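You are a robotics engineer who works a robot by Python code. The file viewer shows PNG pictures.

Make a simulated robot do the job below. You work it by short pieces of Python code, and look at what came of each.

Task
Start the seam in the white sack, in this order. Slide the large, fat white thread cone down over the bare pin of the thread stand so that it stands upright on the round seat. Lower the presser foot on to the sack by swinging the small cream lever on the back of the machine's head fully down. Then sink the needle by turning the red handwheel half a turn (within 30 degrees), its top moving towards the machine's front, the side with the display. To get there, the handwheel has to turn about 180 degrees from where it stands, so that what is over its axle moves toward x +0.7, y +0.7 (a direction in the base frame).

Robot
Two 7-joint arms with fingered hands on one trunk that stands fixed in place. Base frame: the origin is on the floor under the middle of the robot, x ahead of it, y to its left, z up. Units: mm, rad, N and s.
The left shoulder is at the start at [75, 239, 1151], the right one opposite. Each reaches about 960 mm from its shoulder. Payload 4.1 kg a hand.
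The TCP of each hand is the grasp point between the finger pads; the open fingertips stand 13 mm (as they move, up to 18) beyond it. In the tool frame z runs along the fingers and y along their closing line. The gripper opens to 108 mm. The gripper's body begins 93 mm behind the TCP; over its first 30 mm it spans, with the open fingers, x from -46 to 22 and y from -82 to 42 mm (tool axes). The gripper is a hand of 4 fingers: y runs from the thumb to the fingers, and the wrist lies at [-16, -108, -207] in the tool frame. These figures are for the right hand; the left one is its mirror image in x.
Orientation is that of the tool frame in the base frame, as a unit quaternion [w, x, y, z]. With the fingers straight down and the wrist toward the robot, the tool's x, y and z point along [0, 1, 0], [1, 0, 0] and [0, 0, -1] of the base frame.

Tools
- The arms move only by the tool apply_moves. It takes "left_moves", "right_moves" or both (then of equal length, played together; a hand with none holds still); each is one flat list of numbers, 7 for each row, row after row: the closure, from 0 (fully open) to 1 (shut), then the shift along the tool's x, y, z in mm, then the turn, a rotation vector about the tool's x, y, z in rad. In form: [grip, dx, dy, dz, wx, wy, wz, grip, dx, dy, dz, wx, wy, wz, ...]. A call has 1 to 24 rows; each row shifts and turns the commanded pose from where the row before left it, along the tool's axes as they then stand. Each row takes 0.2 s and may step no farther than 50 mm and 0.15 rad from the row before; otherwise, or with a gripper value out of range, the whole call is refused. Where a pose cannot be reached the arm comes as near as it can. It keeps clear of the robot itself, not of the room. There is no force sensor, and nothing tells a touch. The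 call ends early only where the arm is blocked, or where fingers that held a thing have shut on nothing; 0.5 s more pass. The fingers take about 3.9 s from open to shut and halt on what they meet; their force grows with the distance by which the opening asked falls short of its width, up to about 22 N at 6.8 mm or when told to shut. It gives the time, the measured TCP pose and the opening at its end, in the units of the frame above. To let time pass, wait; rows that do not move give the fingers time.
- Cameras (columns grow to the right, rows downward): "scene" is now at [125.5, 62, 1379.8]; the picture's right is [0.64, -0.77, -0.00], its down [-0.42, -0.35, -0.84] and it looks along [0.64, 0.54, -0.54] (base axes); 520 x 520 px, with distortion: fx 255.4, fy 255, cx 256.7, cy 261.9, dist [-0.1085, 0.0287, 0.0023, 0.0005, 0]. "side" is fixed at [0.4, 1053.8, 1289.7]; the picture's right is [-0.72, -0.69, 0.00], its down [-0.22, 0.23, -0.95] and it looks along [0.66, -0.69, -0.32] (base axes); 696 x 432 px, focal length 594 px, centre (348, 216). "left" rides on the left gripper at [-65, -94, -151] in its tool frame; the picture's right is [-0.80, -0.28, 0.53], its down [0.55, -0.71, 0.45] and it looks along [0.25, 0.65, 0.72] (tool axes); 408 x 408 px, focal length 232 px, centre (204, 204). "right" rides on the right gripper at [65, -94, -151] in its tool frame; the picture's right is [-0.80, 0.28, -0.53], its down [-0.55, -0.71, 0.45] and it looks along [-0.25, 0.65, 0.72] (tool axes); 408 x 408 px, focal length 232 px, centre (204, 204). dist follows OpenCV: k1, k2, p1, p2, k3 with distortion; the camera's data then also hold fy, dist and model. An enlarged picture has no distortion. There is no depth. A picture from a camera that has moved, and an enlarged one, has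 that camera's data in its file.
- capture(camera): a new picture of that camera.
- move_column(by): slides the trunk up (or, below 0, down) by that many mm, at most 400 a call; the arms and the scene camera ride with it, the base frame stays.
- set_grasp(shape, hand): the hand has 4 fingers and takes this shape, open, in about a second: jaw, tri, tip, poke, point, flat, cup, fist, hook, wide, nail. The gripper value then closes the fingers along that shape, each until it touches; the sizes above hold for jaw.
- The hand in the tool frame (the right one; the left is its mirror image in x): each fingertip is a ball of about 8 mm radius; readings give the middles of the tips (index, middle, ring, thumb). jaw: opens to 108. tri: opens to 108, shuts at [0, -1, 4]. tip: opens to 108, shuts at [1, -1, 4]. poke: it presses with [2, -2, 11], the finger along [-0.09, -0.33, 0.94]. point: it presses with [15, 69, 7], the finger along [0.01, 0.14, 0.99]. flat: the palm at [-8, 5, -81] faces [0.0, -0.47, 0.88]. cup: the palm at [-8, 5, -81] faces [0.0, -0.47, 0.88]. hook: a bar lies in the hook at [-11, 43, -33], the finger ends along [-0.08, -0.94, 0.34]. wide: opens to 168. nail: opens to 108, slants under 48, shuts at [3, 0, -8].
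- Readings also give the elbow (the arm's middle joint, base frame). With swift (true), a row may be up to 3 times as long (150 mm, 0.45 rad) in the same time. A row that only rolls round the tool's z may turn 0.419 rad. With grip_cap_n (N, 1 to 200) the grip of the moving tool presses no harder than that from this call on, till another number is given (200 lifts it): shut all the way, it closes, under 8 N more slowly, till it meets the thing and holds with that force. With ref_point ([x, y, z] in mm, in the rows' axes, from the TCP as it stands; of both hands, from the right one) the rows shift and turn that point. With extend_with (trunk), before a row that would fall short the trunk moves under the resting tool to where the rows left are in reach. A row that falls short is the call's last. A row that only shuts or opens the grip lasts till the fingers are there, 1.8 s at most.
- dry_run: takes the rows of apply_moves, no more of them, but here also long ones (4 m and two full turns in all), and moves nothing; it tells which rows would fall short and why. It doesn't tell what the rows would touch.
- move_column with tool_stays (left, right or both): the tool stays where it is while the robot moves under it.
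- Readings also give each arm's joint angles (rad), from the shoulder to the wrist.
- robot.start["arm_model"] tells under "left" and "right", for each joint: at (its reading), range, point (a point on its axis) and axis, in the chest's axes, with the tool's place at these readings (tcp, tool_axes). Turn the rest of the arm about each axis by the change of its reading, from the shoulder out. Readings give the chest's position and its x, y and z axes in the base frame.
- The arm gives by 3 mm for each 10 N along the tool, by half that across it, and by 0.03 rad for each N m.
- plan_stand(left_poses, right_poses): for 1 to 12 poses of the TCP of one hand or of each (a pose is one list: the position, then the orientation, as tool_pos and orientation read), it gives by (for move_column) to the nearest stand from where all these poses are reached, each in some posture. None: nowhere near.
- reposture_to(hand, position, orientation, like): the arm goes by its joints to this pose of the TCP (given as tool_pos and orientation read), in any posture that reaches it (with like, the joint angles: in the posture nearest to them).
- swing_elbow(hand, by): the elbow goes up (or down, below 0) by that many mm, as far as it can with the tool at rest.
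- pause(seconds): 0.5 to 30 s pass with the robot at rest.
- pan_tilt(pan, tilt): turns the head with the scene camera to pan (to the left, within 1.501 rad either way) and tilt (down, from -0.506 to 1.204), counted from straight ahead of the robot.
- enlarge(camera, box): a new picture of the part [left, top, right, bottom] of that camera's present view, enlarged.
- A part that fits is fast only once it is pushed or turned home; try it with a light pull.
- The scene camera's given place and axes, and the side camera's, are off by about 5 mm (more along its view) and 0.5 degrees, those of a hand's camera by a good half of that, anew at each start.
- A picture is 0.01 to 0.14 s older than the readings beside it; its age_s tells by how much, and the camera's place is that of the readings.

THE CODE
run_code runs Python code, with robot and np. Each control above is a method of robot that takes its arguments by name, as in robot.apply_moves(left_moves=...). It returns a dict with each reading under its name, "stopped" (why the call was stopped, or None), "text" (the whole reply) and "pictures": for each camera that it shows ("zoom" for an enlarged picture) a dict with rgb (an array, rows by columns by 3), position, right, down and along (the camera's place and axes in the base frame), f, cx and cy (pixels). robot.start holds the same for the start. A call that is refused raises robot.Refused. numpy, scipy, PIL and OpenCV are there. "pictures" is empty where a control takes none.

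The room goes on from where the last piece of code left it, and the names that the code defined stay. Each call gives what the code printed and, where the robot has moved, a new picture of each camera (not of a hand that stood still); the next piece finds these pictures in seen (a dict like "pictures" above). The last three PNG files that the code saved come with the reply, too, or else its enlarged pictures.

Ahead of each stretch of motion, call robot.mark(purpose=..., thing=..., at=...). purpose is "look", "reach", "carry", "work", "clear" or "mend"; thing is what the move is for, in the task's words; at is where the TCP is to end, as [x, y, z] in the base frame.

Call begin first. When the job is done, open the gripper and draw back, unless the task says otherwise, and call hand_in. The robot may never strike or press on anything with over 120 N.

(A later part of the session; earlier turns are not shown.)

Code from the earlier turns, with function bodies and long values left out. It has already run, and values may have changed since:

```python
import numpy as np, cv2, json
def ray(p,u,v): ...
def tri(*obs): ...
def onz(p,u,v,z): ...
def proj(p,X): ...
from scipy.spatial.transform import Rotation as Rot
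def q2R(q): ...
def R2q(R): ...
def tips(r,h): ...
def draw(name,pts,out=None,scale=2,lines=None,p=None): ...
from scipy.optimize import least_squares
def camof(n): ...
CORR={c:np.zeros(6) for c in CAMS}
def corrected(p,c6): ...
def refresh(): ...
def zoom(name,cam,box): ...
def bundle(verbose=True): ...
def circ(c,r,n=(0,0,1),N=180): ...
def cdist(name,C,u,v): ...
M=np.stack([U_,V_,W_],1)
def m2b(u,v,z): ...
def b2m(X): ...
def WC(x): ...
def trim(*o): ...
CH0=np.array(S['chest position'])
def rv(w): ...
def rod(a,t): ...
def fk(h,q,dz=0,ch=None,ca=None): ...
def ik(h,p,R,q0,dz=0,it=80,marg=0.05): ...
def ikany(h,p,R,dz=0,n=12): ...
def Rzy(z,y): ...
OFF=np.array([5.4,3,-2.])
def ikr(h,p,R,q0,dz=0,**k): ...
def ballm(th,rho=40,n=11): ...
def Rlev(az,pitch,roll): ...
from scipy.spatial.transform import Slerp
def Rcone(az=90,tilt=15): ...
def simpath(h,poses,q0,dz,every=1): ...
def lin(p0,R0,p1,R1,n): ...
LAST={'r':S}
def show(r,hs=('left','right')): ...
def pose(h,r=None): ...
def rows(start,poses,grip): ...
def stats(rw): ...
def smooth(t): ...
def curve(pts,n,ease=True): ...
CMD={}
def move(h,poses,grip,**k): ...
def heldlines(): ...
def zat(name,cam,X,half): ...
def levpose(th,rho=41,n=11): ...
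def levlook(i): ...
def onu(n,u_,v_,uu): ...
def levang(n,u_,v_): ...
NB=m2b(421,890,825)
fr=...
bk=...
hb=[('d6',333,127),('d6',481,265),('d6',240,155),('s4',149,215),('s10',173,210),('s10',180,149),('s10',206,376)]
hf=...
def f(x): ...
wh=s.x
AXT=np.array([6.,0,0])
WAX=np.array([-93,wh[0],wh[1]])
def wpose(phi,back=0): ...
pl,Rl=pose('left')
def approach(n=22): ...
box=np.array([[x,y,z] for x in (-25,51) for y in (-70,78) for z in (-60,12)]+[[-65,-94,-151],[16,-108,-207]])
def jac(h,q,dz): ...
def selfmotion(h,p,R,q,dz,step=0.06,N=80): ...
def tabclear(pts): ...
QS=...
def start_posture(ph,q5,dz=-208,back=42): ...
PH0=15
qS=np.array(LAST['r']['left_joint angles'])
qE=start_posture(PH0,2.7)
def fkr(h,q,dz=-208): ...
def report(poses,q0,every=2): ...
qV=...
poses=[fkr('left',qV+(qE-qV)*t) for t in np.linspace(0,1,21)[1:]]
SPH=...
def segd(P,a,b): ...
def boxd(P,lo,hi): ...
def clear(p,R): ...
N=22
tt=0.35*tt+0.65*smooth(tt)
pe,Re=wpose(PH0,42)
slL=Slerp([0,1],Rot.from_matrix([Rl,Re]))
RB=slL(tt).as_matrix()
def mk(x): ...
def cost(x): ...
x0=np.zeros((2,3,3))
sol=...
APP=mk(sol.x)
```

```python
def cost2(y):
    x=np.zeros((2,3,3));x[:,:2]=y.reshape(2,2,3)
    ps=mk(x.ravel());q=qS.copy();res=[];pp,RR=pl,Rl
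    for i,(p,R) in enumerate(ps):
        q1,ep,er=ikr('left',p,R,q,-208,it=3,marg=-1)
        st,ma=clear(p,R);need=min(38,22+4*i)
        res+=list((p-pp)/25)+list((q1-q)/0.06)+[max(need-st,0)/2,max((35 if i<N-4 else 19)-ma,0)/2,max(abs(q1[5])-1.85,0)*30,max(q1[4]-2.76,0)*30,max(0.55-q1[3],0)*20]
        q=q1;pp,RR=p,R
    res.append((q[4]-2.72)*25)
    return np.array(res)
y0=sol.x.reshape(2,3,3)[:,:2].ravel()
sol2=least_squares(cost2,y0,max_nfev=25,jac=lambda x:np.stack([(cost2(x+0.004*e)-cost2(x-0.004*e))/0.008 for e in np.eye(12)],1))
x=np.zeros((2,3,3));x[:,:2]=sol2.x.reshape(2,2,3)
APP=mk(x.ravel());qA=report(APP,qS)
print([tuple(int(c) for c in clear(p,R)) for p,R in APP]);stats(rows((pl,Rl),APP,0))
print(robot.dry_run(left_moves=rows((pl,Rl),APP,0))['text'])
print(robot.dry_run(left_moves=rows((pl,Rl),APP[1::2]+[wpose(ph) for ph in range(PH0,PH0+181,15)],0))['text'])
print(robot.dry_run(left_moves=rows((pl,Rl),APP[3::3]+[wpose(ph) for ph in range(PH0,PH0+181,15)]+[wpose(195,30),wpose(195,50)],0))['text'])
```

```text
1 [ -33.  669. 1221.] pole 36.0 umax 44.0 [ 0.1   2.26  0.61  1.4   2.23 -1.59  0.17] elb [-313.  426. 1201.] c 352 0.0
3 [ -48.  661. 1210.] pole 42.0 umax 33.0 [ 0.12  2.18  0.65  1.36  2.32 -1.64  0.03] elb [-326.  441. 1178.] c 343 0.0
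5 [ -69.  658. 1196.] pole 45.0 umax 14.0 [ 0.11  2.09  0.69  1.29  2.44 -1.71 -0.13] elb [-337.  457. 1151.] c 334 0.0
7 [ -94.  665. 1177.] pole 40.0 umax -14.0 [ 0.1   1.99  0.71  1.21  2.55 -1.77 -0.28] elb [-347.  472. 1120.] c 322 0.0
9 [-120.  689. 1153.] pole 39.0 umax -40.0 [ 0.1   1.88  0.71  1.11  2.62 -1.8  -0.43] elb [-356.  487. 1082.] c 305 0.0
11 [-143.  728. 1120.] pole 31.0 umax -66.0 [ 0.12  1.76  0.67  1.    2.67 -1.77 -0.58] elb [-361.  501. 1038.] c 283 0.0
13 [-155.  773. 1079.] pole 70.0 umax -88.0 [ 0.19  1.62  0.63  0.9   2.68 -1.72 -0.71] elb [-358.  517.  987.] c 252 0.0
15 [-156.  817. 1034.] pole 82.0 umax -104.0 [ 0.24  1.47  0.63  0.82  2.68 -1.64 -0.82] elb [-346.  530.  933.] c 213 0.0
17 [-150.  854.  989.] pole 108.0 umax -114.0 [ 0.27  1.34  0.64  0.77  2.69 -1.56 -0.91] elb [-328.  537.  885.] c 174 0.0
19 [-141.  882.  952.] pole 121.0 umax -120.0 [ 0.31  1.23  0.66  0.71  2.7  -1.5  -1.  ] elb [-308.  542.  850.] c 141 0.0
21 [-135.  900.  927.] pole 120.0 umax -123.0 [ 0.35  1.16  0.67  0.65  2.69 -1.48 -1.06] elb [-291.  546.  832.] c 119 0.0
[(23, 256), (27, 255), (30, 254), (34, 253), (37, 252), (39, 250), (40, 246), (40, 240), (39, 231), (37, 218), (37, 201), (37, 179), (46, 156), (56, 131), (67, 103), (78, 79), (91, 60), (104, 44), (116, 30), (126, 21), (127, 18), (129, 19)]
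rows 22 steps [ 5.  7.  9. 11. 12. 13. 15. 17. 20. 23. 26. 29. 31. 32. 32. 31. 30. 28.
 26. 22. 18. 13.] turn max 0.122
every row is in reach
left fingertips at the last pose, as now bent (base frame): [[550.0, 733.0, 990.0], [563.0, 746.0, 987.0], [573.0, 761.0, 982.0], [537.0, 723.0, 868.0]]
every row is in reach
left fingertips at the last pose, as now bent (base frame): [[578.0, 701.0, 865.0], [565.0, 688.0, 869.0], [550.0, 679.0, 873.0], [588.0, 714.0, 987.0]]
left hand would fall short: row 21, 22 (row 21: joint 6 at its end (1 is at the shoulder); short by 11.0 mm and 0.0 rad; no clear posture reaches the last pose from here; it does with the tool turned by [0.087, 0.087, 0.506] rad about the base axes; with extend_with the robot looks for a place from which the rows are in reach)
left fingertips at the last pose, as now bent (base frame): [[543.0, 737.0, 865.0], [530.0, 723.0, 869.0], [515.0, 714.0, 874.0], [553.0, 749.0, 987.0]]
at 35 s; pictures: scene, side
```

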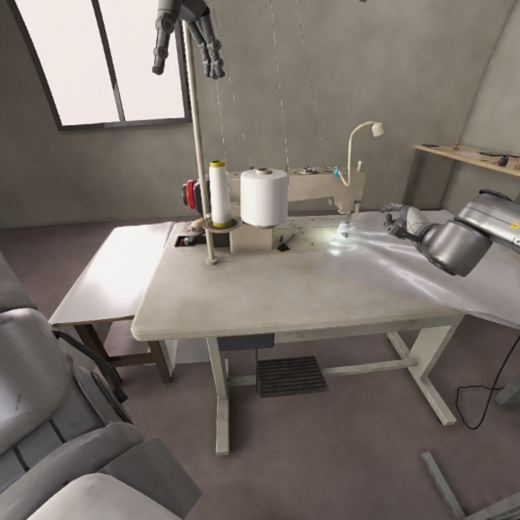

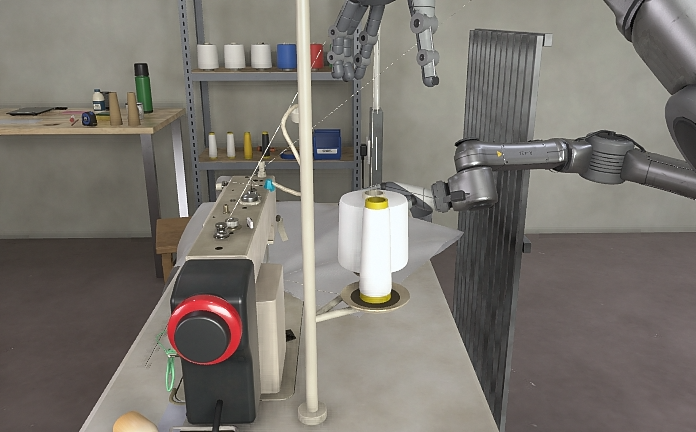

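```python
robot.mark(purpose='reach',thing='red handwheel',at=[float(x) for x in wpose(PH0)[0]])
CMD['left']=(pl,Rl)
r=move('left',APP[:20],0)
print(b2m(r['left_elbow']),tabclear(fk('left',r['left_joint angles'],r['chest position'][2]-CH0[2])[2]))
WX=M@WAX
zat('l40','left',WX,100);zat('s40','scene',WX,45);zat('d40','side',WX,90)
draw('l40',tips(r,'left'),lines=WC(wh));draw('s40',tips(r,'left'),lines=WC(wh));draw('d40',tips(r,'left'))
```

```text
rows 20 steps [ 5.  7.  9. 11. 12. 13. 15. 17. 20. 23. 26. 29. 31. 32. 32. 31. 30. 28.
 26. 22.] turn max 0.122
t 39.9 stopped None chest [3.2, 2.7, 938.8]
left [525.8, 725.3, 953.0] [0.654, 0.653, 0.345, 0.161] open 107.5 jaw 
  tips [[-8.8, 61.9, 4.5], [9.8, 62.2, 4.1], [27.8, 62.4, -0.5], [7.2, -60.9, 1.6]] 
  q [0.391, 1.155, 0.853, 0.75, 2.445, -1.538, -0.901] elbow [186.1, 592.2, 833.6]
  err [1.1 1.9 1.3] [-0.01 -0.13 -0.07]
[-287.62294477  550.09734742  833.6       ] 115.50926657067441
at 40 s; pictures: scene, left, side, l40_o.png, s40_o.png, d40_o.png
```

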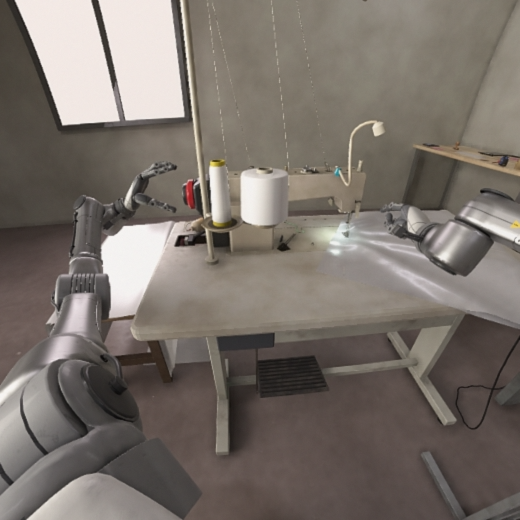

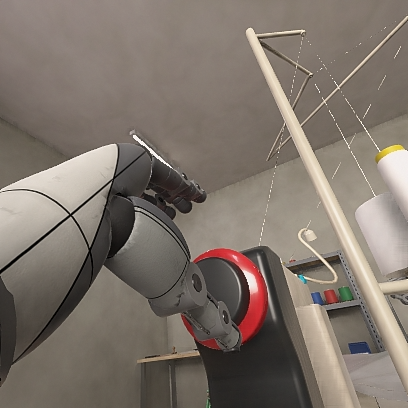

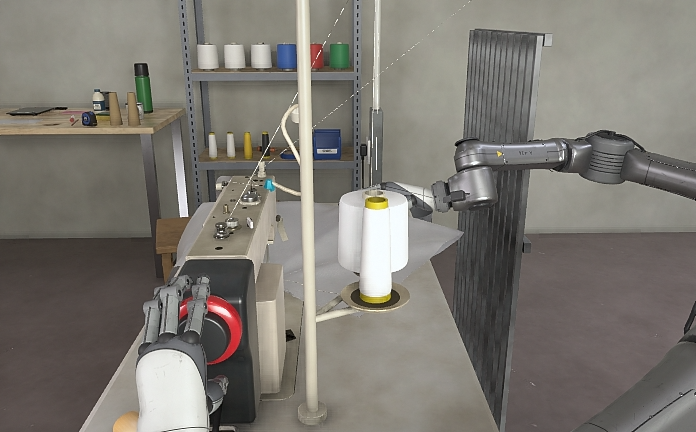

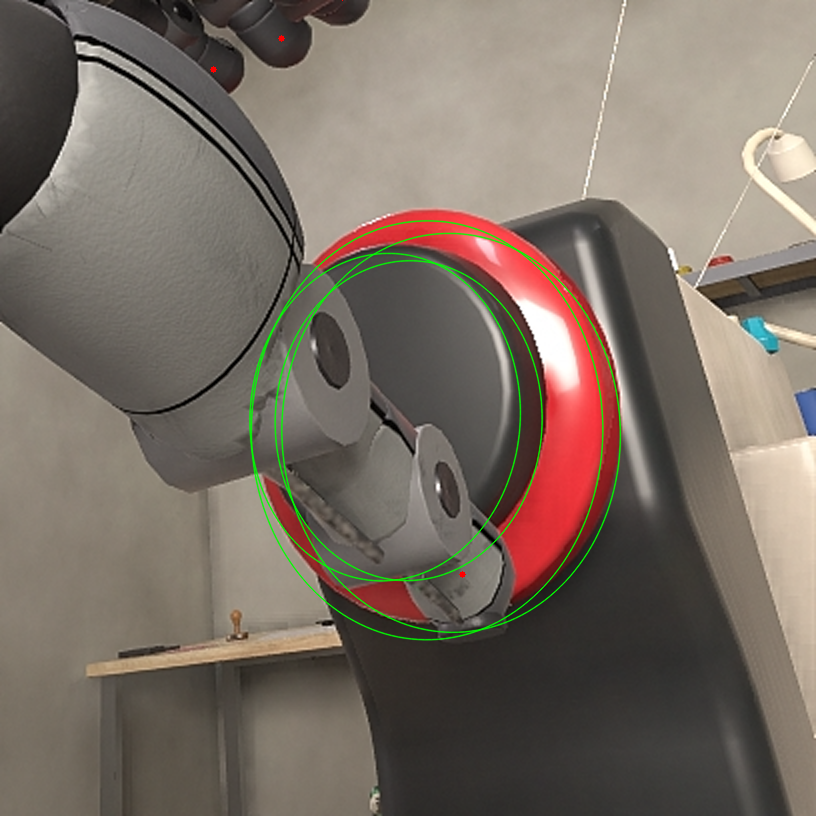

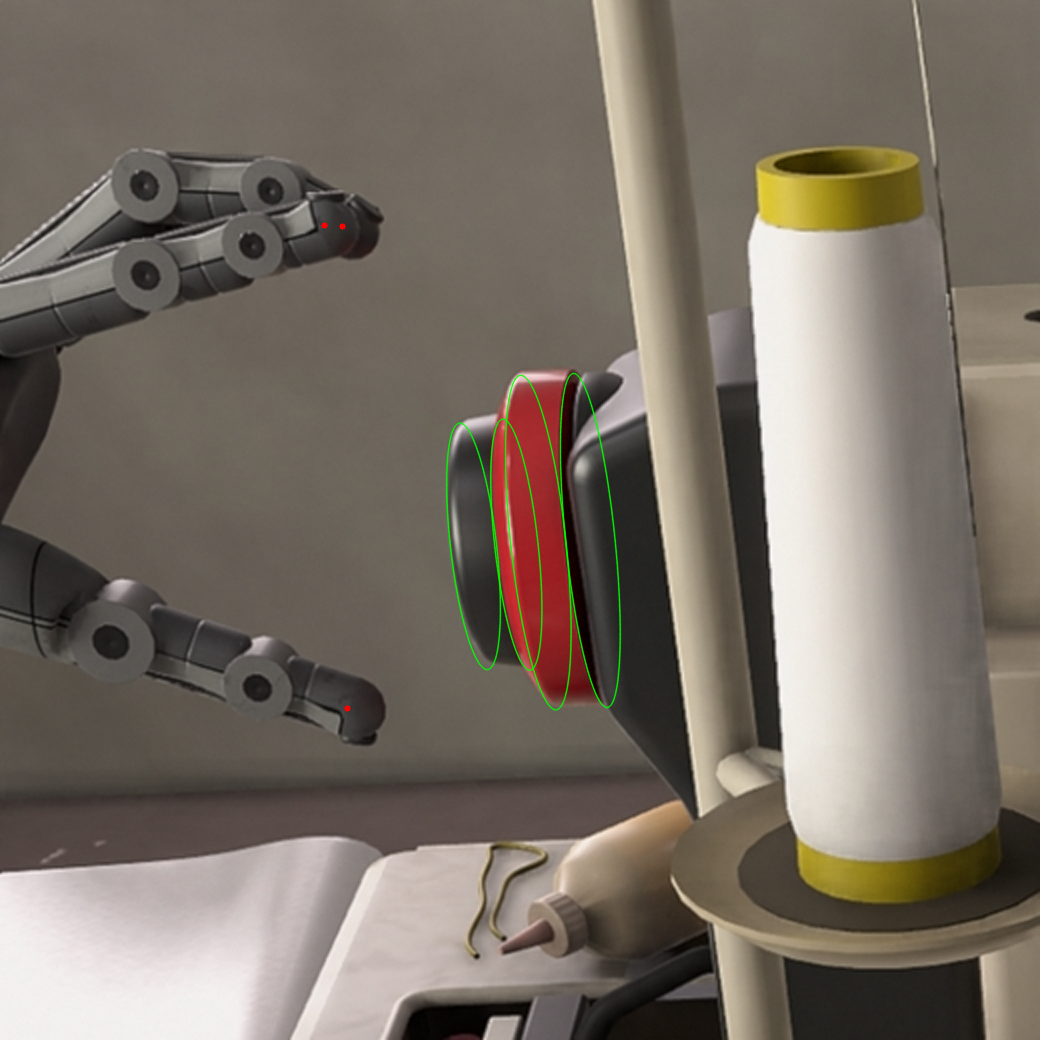

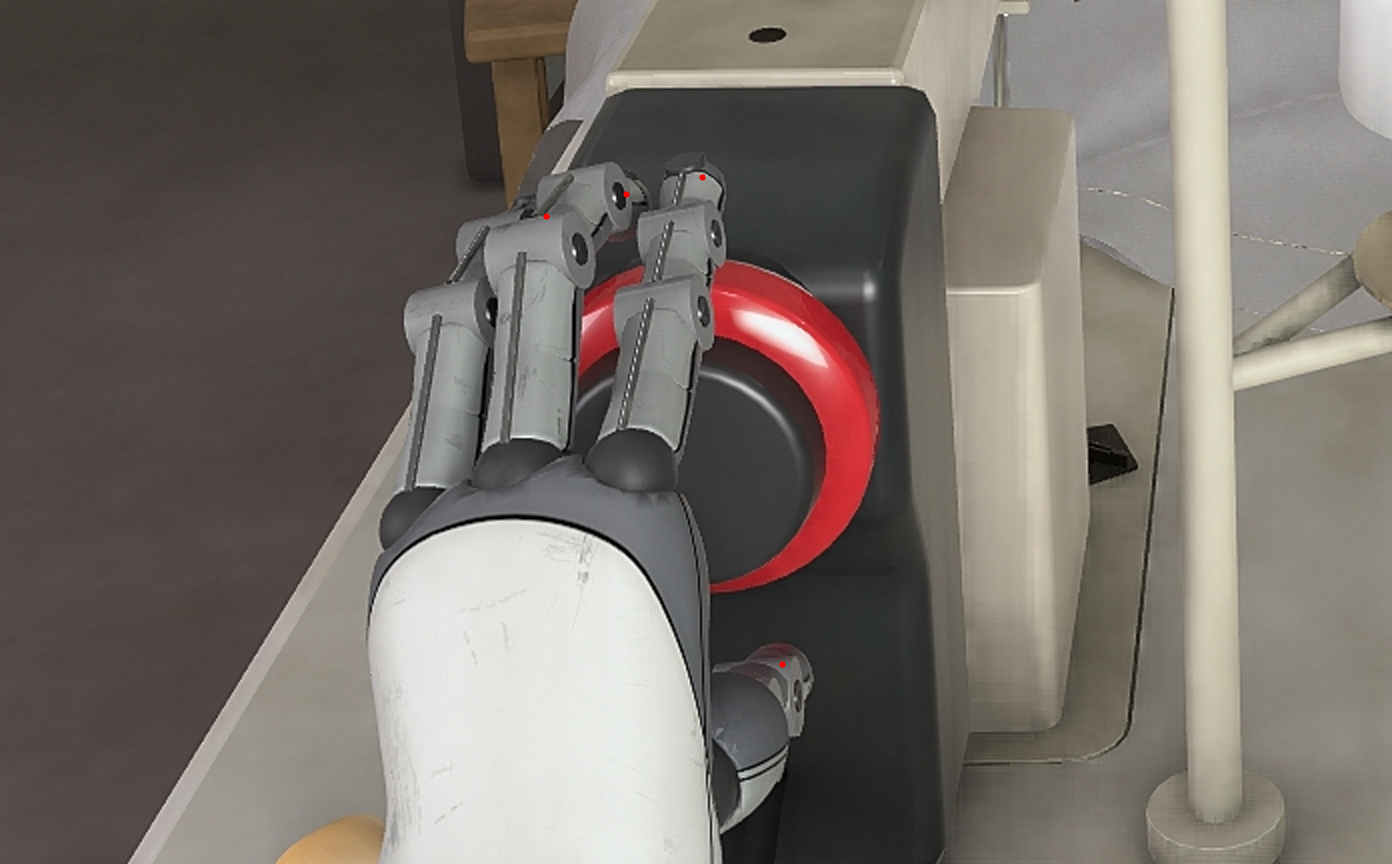

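```python
fr+=[('l40',213,104.5),('l40',170,117),('l40',200,310),('l40',150,280),('l40',133,244)]
bk+=[('l40',309,207),('l40',290,143),('l40',285,277)]
hb+=[('l40',272,210),('l40',255,148)]
hf+=[('l40',197,122)]
s=least_squares(f,wh,loss='soft_l1');print(s.x.round(1),s.fun.round(1));wh2=s.x
r=robot.swing_elbow(hand='left',by=20);show(r,['left'])
print(b2m(r['left_elbow']))
q=np.array(r['left_joint angles']);dz=r['chest position'][2]-CH0[2]
for ph,(p,R) in [(-2,APP[20]),(-2,APP[21]),(-1,wpose(PH0,20))]+[(ph,wpose(ph)) for ph in range(PH0,PH0+181,5)]:
    q,ep,er=ikr('left',p,R,q,dz);pts=fk('left',q,dz)[2]
    if ph<50 or ph%30==15: print(f"{ph}:{b2m(pts[3]).round().astype(int).tolist()} c{tabclear(pts):.0f} q5 {q[4]:.2f} q6 {q[5]:.2f} e{ep:.0f}")
```

```text
[ 905.1  927.1  -93.4   43.9  -79.3  -99.1   33.2 -110.8   33. ] [ 1.9 -0.5 -1.6 -3.7  1.4 -0.4 -0.2 -0.5 -0.6  0.1  2.2 -1.7 -2.2  1.2
  0.2  0.5  2.2  0.3  1.6  0.2  1.3 -0.9 -0.4  0.9 -0.3  0.3 -2.1  1.8
  2.2 -0.2  0.7  0.3  0.3 -0.6  0.1 -0.1 -1.4 -0.1 -1.6  1.   0.2  0.2
  0.5  1.  -0.7  0.3 -0.3]
t 40.8 stopped None chest [4.4, 2.6, 940.7]
left [525.3, 725.3, 951.7] [0.654, 0.653, 0.347, 0.161] open 107.5 jaw 
  tips [[-8.8, 61.9, 4.5], [9.8, 62.2, 4.1], [27.8, 62.4, -0.5], [7.2, -60.9, 1.6]] 
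  q [0.346, 1.223, 0.688, 0.695, 2.642, -1.515, -0.984] elbow [173.7, 599.2, 849.4]
[-301.33757136  546.26733207  849.4       ]
-2:[-296, 544, 835] c124 q5 2.65 q6 -1.48 e0
-2:[-288, 546, 828] c114 q5 2.65 q6 -1.47 e0
-1:[-285, 543, 816] c105 q5 2.66 q6 -1.41 e0
15:[-280, 542, 807] c97 q5 2.67 q6 -1.35 e0
20:[-291, 533, 800] c103 q5 2.69 q6 -1.26 e0
25:[-303, 524, 797] c112 q5 2.72 q6 -1.17 e0
30:[-315, 516, 796] c122 q5 2.74 q6 -1.08 e0
35:[-327, 509, 798] c134 q5 2.76 q6 -1.00 e0
40:[-339, 502, 803] c138 q5 2.78 q6 -0.92 e0
45:[-351, 496, 810] c142 q5 2.80 q6 -0.85 e0
75:[-401, 473, 883] c174 q5 2.81 q6 -0.53 e0
105:[-405, 472, 986] c219 q5 2.81 q6 -0.50 e0
135:[-371, 487, 1047] c265 q5 2.81 q6 -0.77 e0
165:[-345, 524, 1000] c257 q5 2.41 q6 -1.29 e0
195:[-251, 582, 987] c222 q5 2.10 q6 -1.89 e0
at 41 s; pictures: scene, side
```

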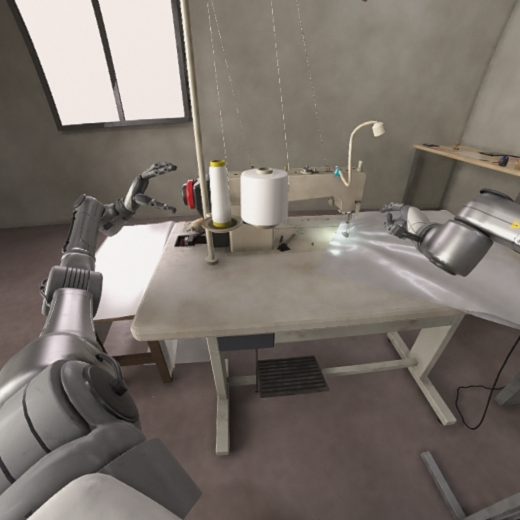

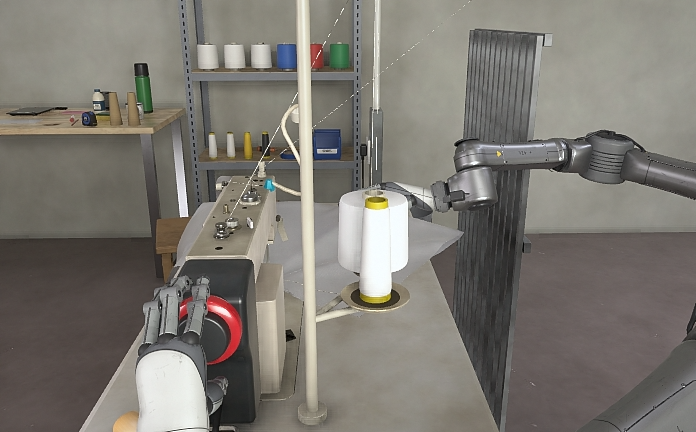

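```python
WAX=np.array([-93.5,905.3,927.7]);wh=wh2
p1,R1=pose('left');CMD['left']=(p1,R1)
pg,Rg=wpose(PH0)
P,t=curve([p1,wpose(PH0,38)[0]+[0,0,3],wpose(PH0,20)[0],pg],7)
sl=Slerp([0,1],Rot.from_matrix([R1,Rg]))
poses=[(p,sl(min(1,ti/0.5)).as_matrix()) for p,ti in zip(P,t)]
r=move('left',poses,0)
print('elbow',b2m(r['left_elbow']).round())
def wheelinfo(r):
    T_=b2m(tips(r,'left'));d=T_-WAX
    print('tips u',T_[:,0].round(1),'rad',np.hypot(d[:,1],d[:,2]).round(1),'ang',np.degrees(np.arctan2(d[:,1],d[:,2])).round(1))
    p,R=pose('left',r);y=b2m(R[:,1]);print('phi',np.degrees(np.arctan2(y[1],y[2])).round(1),'axis pt',b2m(p+R@AXT).round(1),'elbow',b2m(r['left_elbow']).round())
wheelinfo(r)
WX=M@WAX
zat('l41','left',WX,110);zat('s41','scene',WX,35);zat('d41','side',WX,70)
draw('l41',[]);draw('s41',[]);draw('d41',[])
```

```text
rows 7 steps [ 7. 10. 10. 11. 12.  9.  6.] turn max 0.039
t 42.7 stopped None chest [3.3, 2.0, 939.8]
left [568.9, 700.7, 929.4] [0.683, 0.614, 0.351, 0.183] open 107.5 jaw 
  tips [[-8.8, 61.9, 4.5], [9.8, 62.2, 4.1], [27.8, 62.4, -0.5], [7.2, -60.9, 1.6]] 
  q [0.401, 1.021, 0.834, 0.866, 2.454, -1.389, -0.956] elbow [203.9, 568.7, 793.3]
  err [-1.6 -1.   0.1] [ 0.18 -0.16 -0.2 ]
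elbow [-258.  546.  793.]
tips u [-89.4 -89.8 -94.3 -92.4] rad [63.8 61.9 65.2 61.2] ang [  -0.4   16.6   32.6 -164.7]
phi 14.8 axis pt [-93.9 903.5 927.9] elbow [-258.  546.  793.]
at 43 s; pictures: scene, left, side, l41_o.png, s41_o.png, d41_o.png
```

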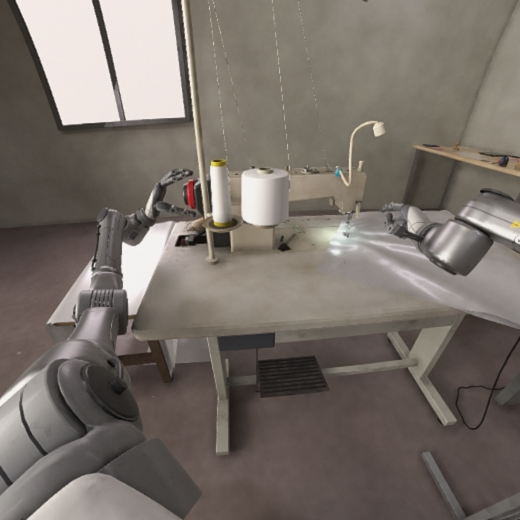

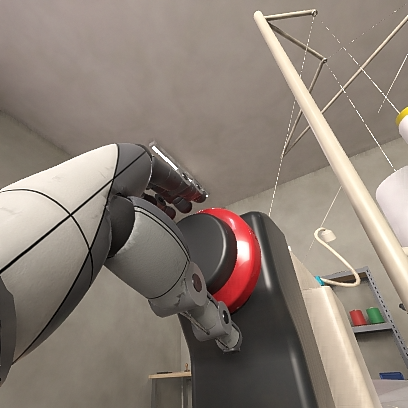

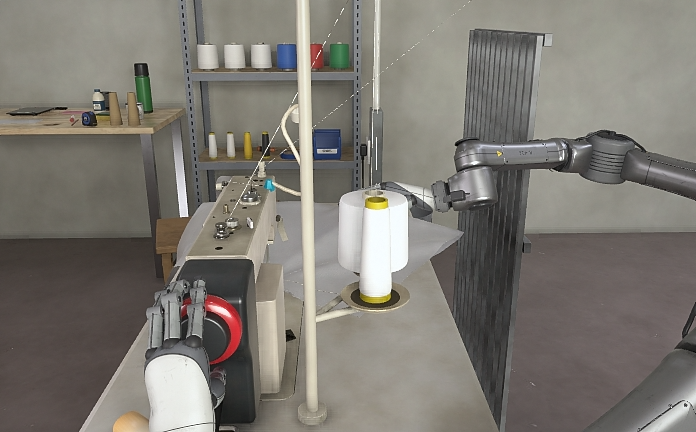

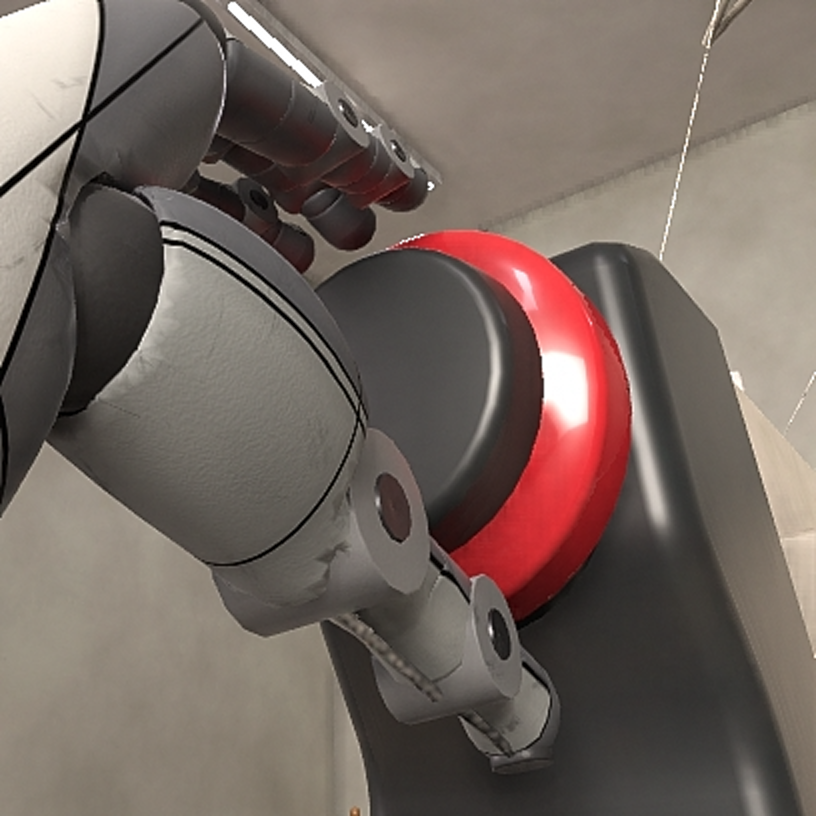

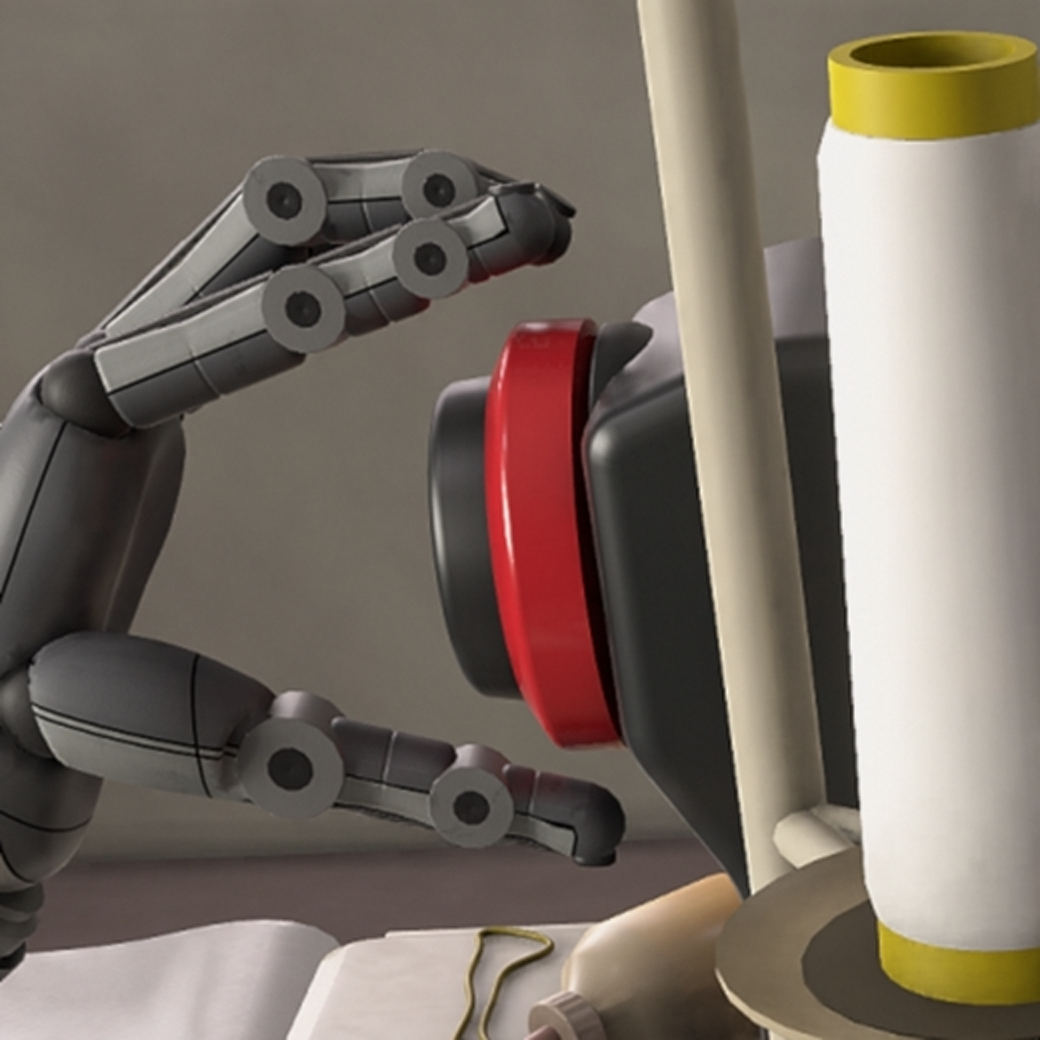

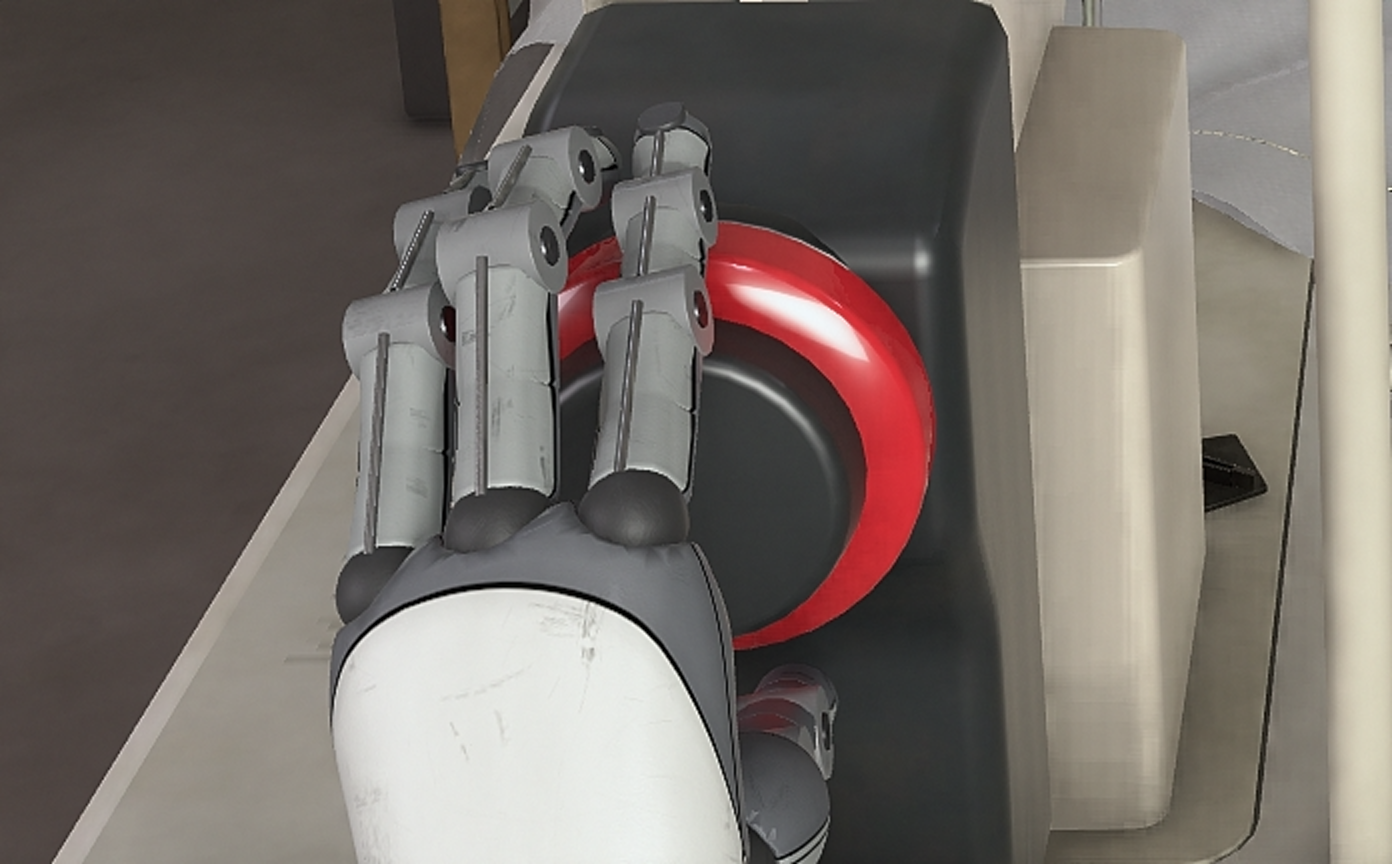

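```python
zoom('s42','scene',[60,250,180,370])
q=np.array(r['left_joint angles']);_,_,pts,ax=fk('left',q,ch=r['chest position'],ca=r['chest axes'])
print(b2m(ax[3]).round(2),b2m(pts[3]))
for uv in [(140,305),(132,328),(150,280)]: print(b2m(onz(corrected(seen['scene'],CORR['scene']),*uv,757)).round())
draw('s42',[pts[3]],lines=[circ(pts[3]+k*ax[3],50,ax[3]) for k in (-50,50)]+[np.array([m2b(-190,700,757),m2b(-190,518,757),m2b(-100,518,757)])])
for cap in (2.45,2.3):
    print(cap,[(ph,round(tabclear(fk('left',start_posture(ph,cap,-210,0),-210)[2]))) for ph in (15,20,25,30,40,50)])
off=np.array([1.3,1.0,0])
print(robot.dry_run(left_moves=rows(CMD['left'],[(wpose(ph)[0]+off,wpose(ph)[1]) for ph in np.linspace(15,195,24)],0))['text'])
```

```text
[ 0.92  0.29 -0.26] [-258.52578892  545.28831334  789.68863675]
[-203.  607.  757.]
[-200.  533.  757.]
[-205.  708.  757.]
2.45 [(15, 73), (20, 74), (25, 78), (30, 89), (40, 113), (50, 139)]
2.3 [(15, 51), (20, 54), (25, 58), (30, 69), (40, 91), (50, 118)]
every row is in reach
left fingertips at the last pose, as now bent (base frame): [[578.0, 700.0, 866.0], [564.0, 687.0, 870.0], [549.0, 677.0, 875.0], [587.0, 712.0, 988.0]]
at 43 s; pictures: scene, side, s42.png, s42_o.png
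```

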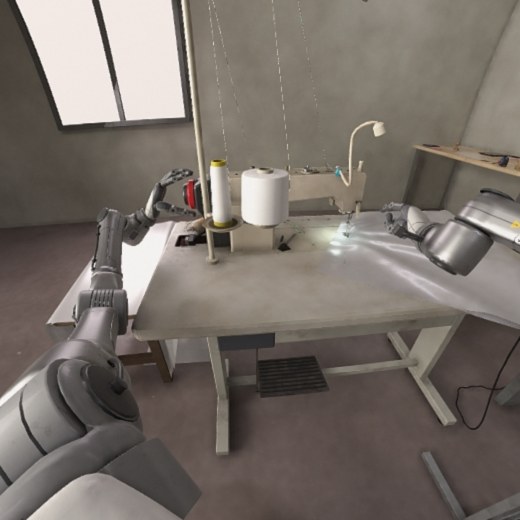

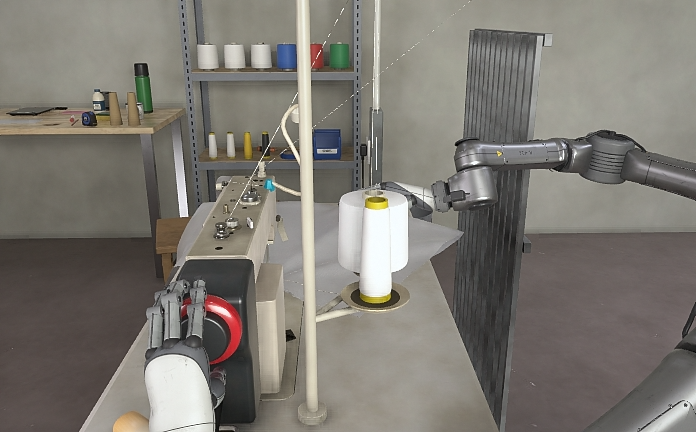

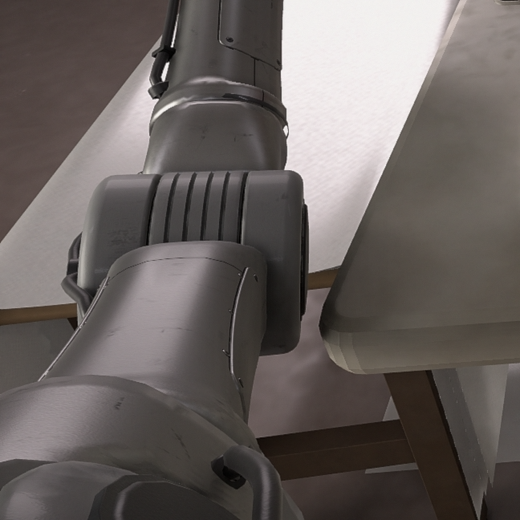

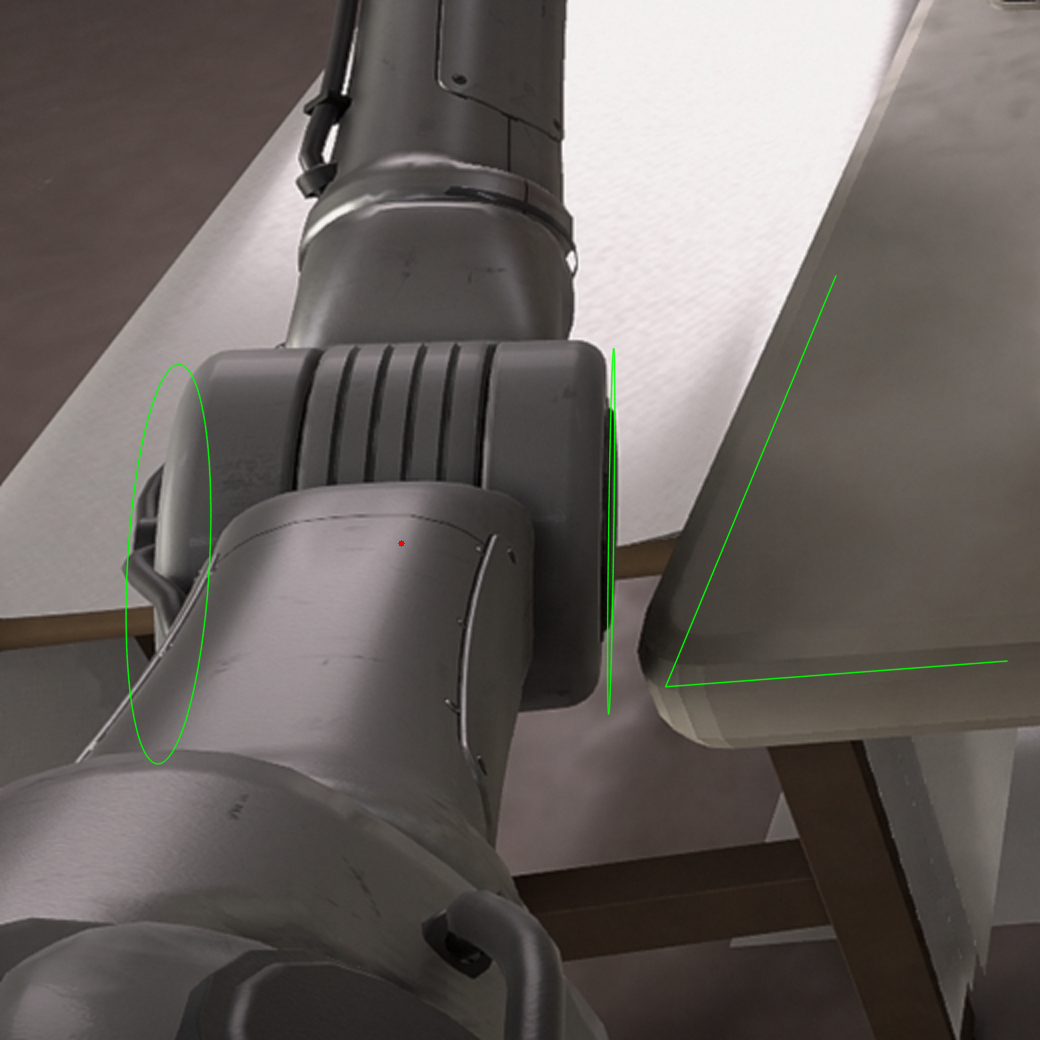

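```python
def armgap(q,dz):
    _,_,pts,ax=fk('left',q,dz)
    P=b2m(np.vstack([circ(pts[3]+k*ax[3],rr,ax[3],24) for k in (-52,0,52) for rr in (50,25,1)]))
    g=boxd(P,[-203,520,720],[600,1090,757]).min()
    S_=b2m(np.vstack([np.linspace(pts[2],pts[3],12),np.linspace(pts[4],pts[5],10)]))
    return min(g,boxd(S_,[-203,520,720],[600,1090,757]).min()-42)
qn=np.array(LAST['r']['left_joint angles']);print('now',armgap(qn,-210))
for up in (40,55,70,85):
    dz=-210+up;q=qn.copy()
    for d_ in np.linspace(-210,dz,6): q,ep,_=ikr('left',*wpose(15),q,d_)
    out=[];q0=q.copy()
    for ph in range(15,201,5):
        q,ep,er=ikr('left',*wpose(ph),q,dz,marg=0.03)
        if ph in (15,25,35,45,60,185,190,195,200): out.append(f"{ph}: g{armgap(q,dz):.0f} q4 {q[3]:.2f} q5 {q[4]:.2f} q6 {q[5]:.2f} e{ep:.0f}")
    print(up,' | '.join(out))
    for cap in (2.45,2.3,2.15): print('   cap',cap,[(ph,round(armgap(start_posture(ph,cap,dz,0),dz))) for ph in (15,25,35,45,60)])
```

```text
now 2.5640315180951654
40 15: g10 q4 0.79 q5 2.44 q6 -1.45 e0 | 25: g25 q4 0.96 q5 2.47 q6 -1.26 e0 | 35: g47 q4 1.09 q5 2.49 q6 -1.09 e0 | 45: g68 q4 1.20 q5 2.50 q6 -0.93 e0 | 60: g106 q4 1.32 q5 2.53 q6 -0.72 e0 | 185: g209 q4 0.84 q5 2.30 q6 -1.61 e0 | 190: g202 q4 0.74 q5 2.25 q6 -1.71 e0 | 195: g196 q4 0.62 q5 2.19 q6 -1.82 e0 | 200: g196 q4 0.41 q5 2.05 q6 -1.96 e0
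   cap 2.45 [(15, 10), (25, 22), (35, 42), (45, 63), (60, 97)]
   cap 2.3 [(15, 0), (25, 0), (35, 15), (45, 39), (60, 79)]
   cap 2.15 [(15, 3), (25, -7), (35, 0), (45, 19), (60, 59)]
55 15: g19 q4 0.75 q5 2.43 q6 -1.48 e0 | 25: g29 q4 0.93 q5 2.47 q6 -1.29 e0 | 35: g48 q4 1.07 q5 2.49 q6 -1.12 e0 | 45: g70 q4 1.18 q5 2.50 q6 -0.95 e0 | 60: g106 q4 1.30 q5 2.53 q6 -0.74 e0 | 185: g220 q4 0.84 q5 2.32 q6 -1.59 e0 | 190: g214 q4 0.75 q5 2.28 q6 -1.69 e0 | 195: g207 q4 0.63 q5 2.22 q6 -1.80 e0 | 200: g204 q4 0.43 q5 2.09 q6 -1.93 e0
   cap 2.45 [(15, 20), (25, 28), (35, 45), (45, 63), (60, 100)]
   cap 2.3 [(15, 14), (25, 0), (35, 19), (45, 43), (60, 83)]
   cap 2.15 [(15, 16), (25, 0), (35, 0), (45, 14), (60, 63)]
70 15: g32 q4 0.71 q5 2.42 q6 -1.52 e0 | 25: g27 q4 0.90 q5 2.46 q6 -1.32 e0 | 35: g50 q4 1.04 q5 2.48 q6 -1.14 e0 | 45: g73 q4 1.15 q5 2.50 q6 -0.98 e0 | 60: g106 q4 1.28 q5 2.52 q6 -0.76 e0 | 185: g231 q4 0.84 q5 2.35 q6 -1.56 e0 | 190: g224 q4 0.75 q5 2.30 q6 -1.67 e0 | 195: g218 q4 0.64 q5 2.24 q6 -1.77 e0 | 200: g213 q4 0.44 q5 2.13 q6 -1.90 e0
   cap 2.45 [(15, 34), (25, 23), (35, 43), (45, 68), (60, 101)]
   cap 2.3 [(15, 30), (25, 0), (35, 18), (45, 40), (60, 83)]
   cap 2.15 [(15, 31), (25, 0), (35, 0), (45, 18), (60, 61)]
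85 15: g49 q4 0.65 q5 2.41 q6 -1.56 e0 | 25: g30 q4 0.86 q5 2.46 q6 -1.35 e0 | 35: g50 q4 1.01 q5 2.48 q6 -1.17 e0 | 45: g74 q4 1.13 q5 2.49 q6 -1.00 e0 | 60: g106 q4 1.26 q5 2.52 q6 -0.78 e0 | 185: g242 q4 0.84 q5 2.37 q6 -1.54 e0 | 190: g235 q4 0.75 q5 2.32 q6 -1.64 e0 | 195: g229 q4 0.63 q5 2.27 q6 -1.75 e0 | 200: g223 q4 0.44 q5 2.15 q6 -1.89 e0
   cap 2.45 [(15, 50), (25, 28), (35, 46), (45, 67), (60, 106)]
   cap 2.3 [(15, 48), (25, 13), (35, 23), (45, 44), (60, 86)]
   cap 2.15 [(15, 48), (25, 14), (35, 0), (45, 17), (60, 64)]
at 43 s; pictures: none, as the robot has not moved
```

```python
r=robot.move_column(by=85,tool_stays='left');show(r);wheelinfo(r)
q=np.array(r['left_joint angles']);dz=r['chest position'][2]-CH0[2];print(dz,armgap(q,dz))
CMD['left']=pose('left');CMD['right']=pose('right')
print(robot.dry_run(left_moves=rows(CMD['left'],[wpose(ph) for ph in np.linspace(15,195,24)],0))['text'])
zat('s43','scene',WX,35);zat('s44','scene',np.array(r['left_elbow']),60);zat('r40','right',NB,40)
draw('s43',[]);draw('s44',[],scale=1);draw('r40',[])
```

```text
t 44.7 stopped None chest [4.9, 3.1, 1024.5]
left [570.7, 700.9, 928.7] [0.683, 0.613, 0.352, 0.185] open 107.5 jaw 
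  tips [[-8.8, 61.9, 4.5], [9.8, 62.2, 4.1], [27.8, 62.4, -0.5], [7.2, -60.9, 1.6]] 
  q [0.431, 0.981, 0.853, 0.642, 2.41, -1.559, -1.121] elbow [216.1, 559.9, 866.9]
right [768.6, 191.2, 965.4] [-0.033, 0.53, 0.757, 0.381] open 0.2 point 
  tips [[14.9, 67.4, 0.0], [-10.9, -7.3, -60.7], [-27.3, -11.2, -68.3], [10.3, 35.6, -29.1]] 
  q [1.602, 0.503, -1.243, 1.323, -2.52, 0.579, -1.585] elbow [471.8, -270.7, 1083.9]
tips u [-88.4 -88.8 -93.4 -91.2] rad [63.1 61.7 65.4 61.5] ang [   0.9   18.    33.9 -166.2]
phi 14.7 axis pt [-92.8 904.9 927.2] elbow [-244.  549.  867.]
-125.40000000000009 49.59632145691134
every row is in reach
left fingertips at the last pose, as now bent (base frame): [[575.0, 700.0, 866.0], [562.0, 687.0, 870.0], [546.0, 677.0, 875.0], [585.0, 713.0, 988.0]]
at 45 s; pictures: scene, right, side, s43_o.png, s44_o.png, r40_o.png
```

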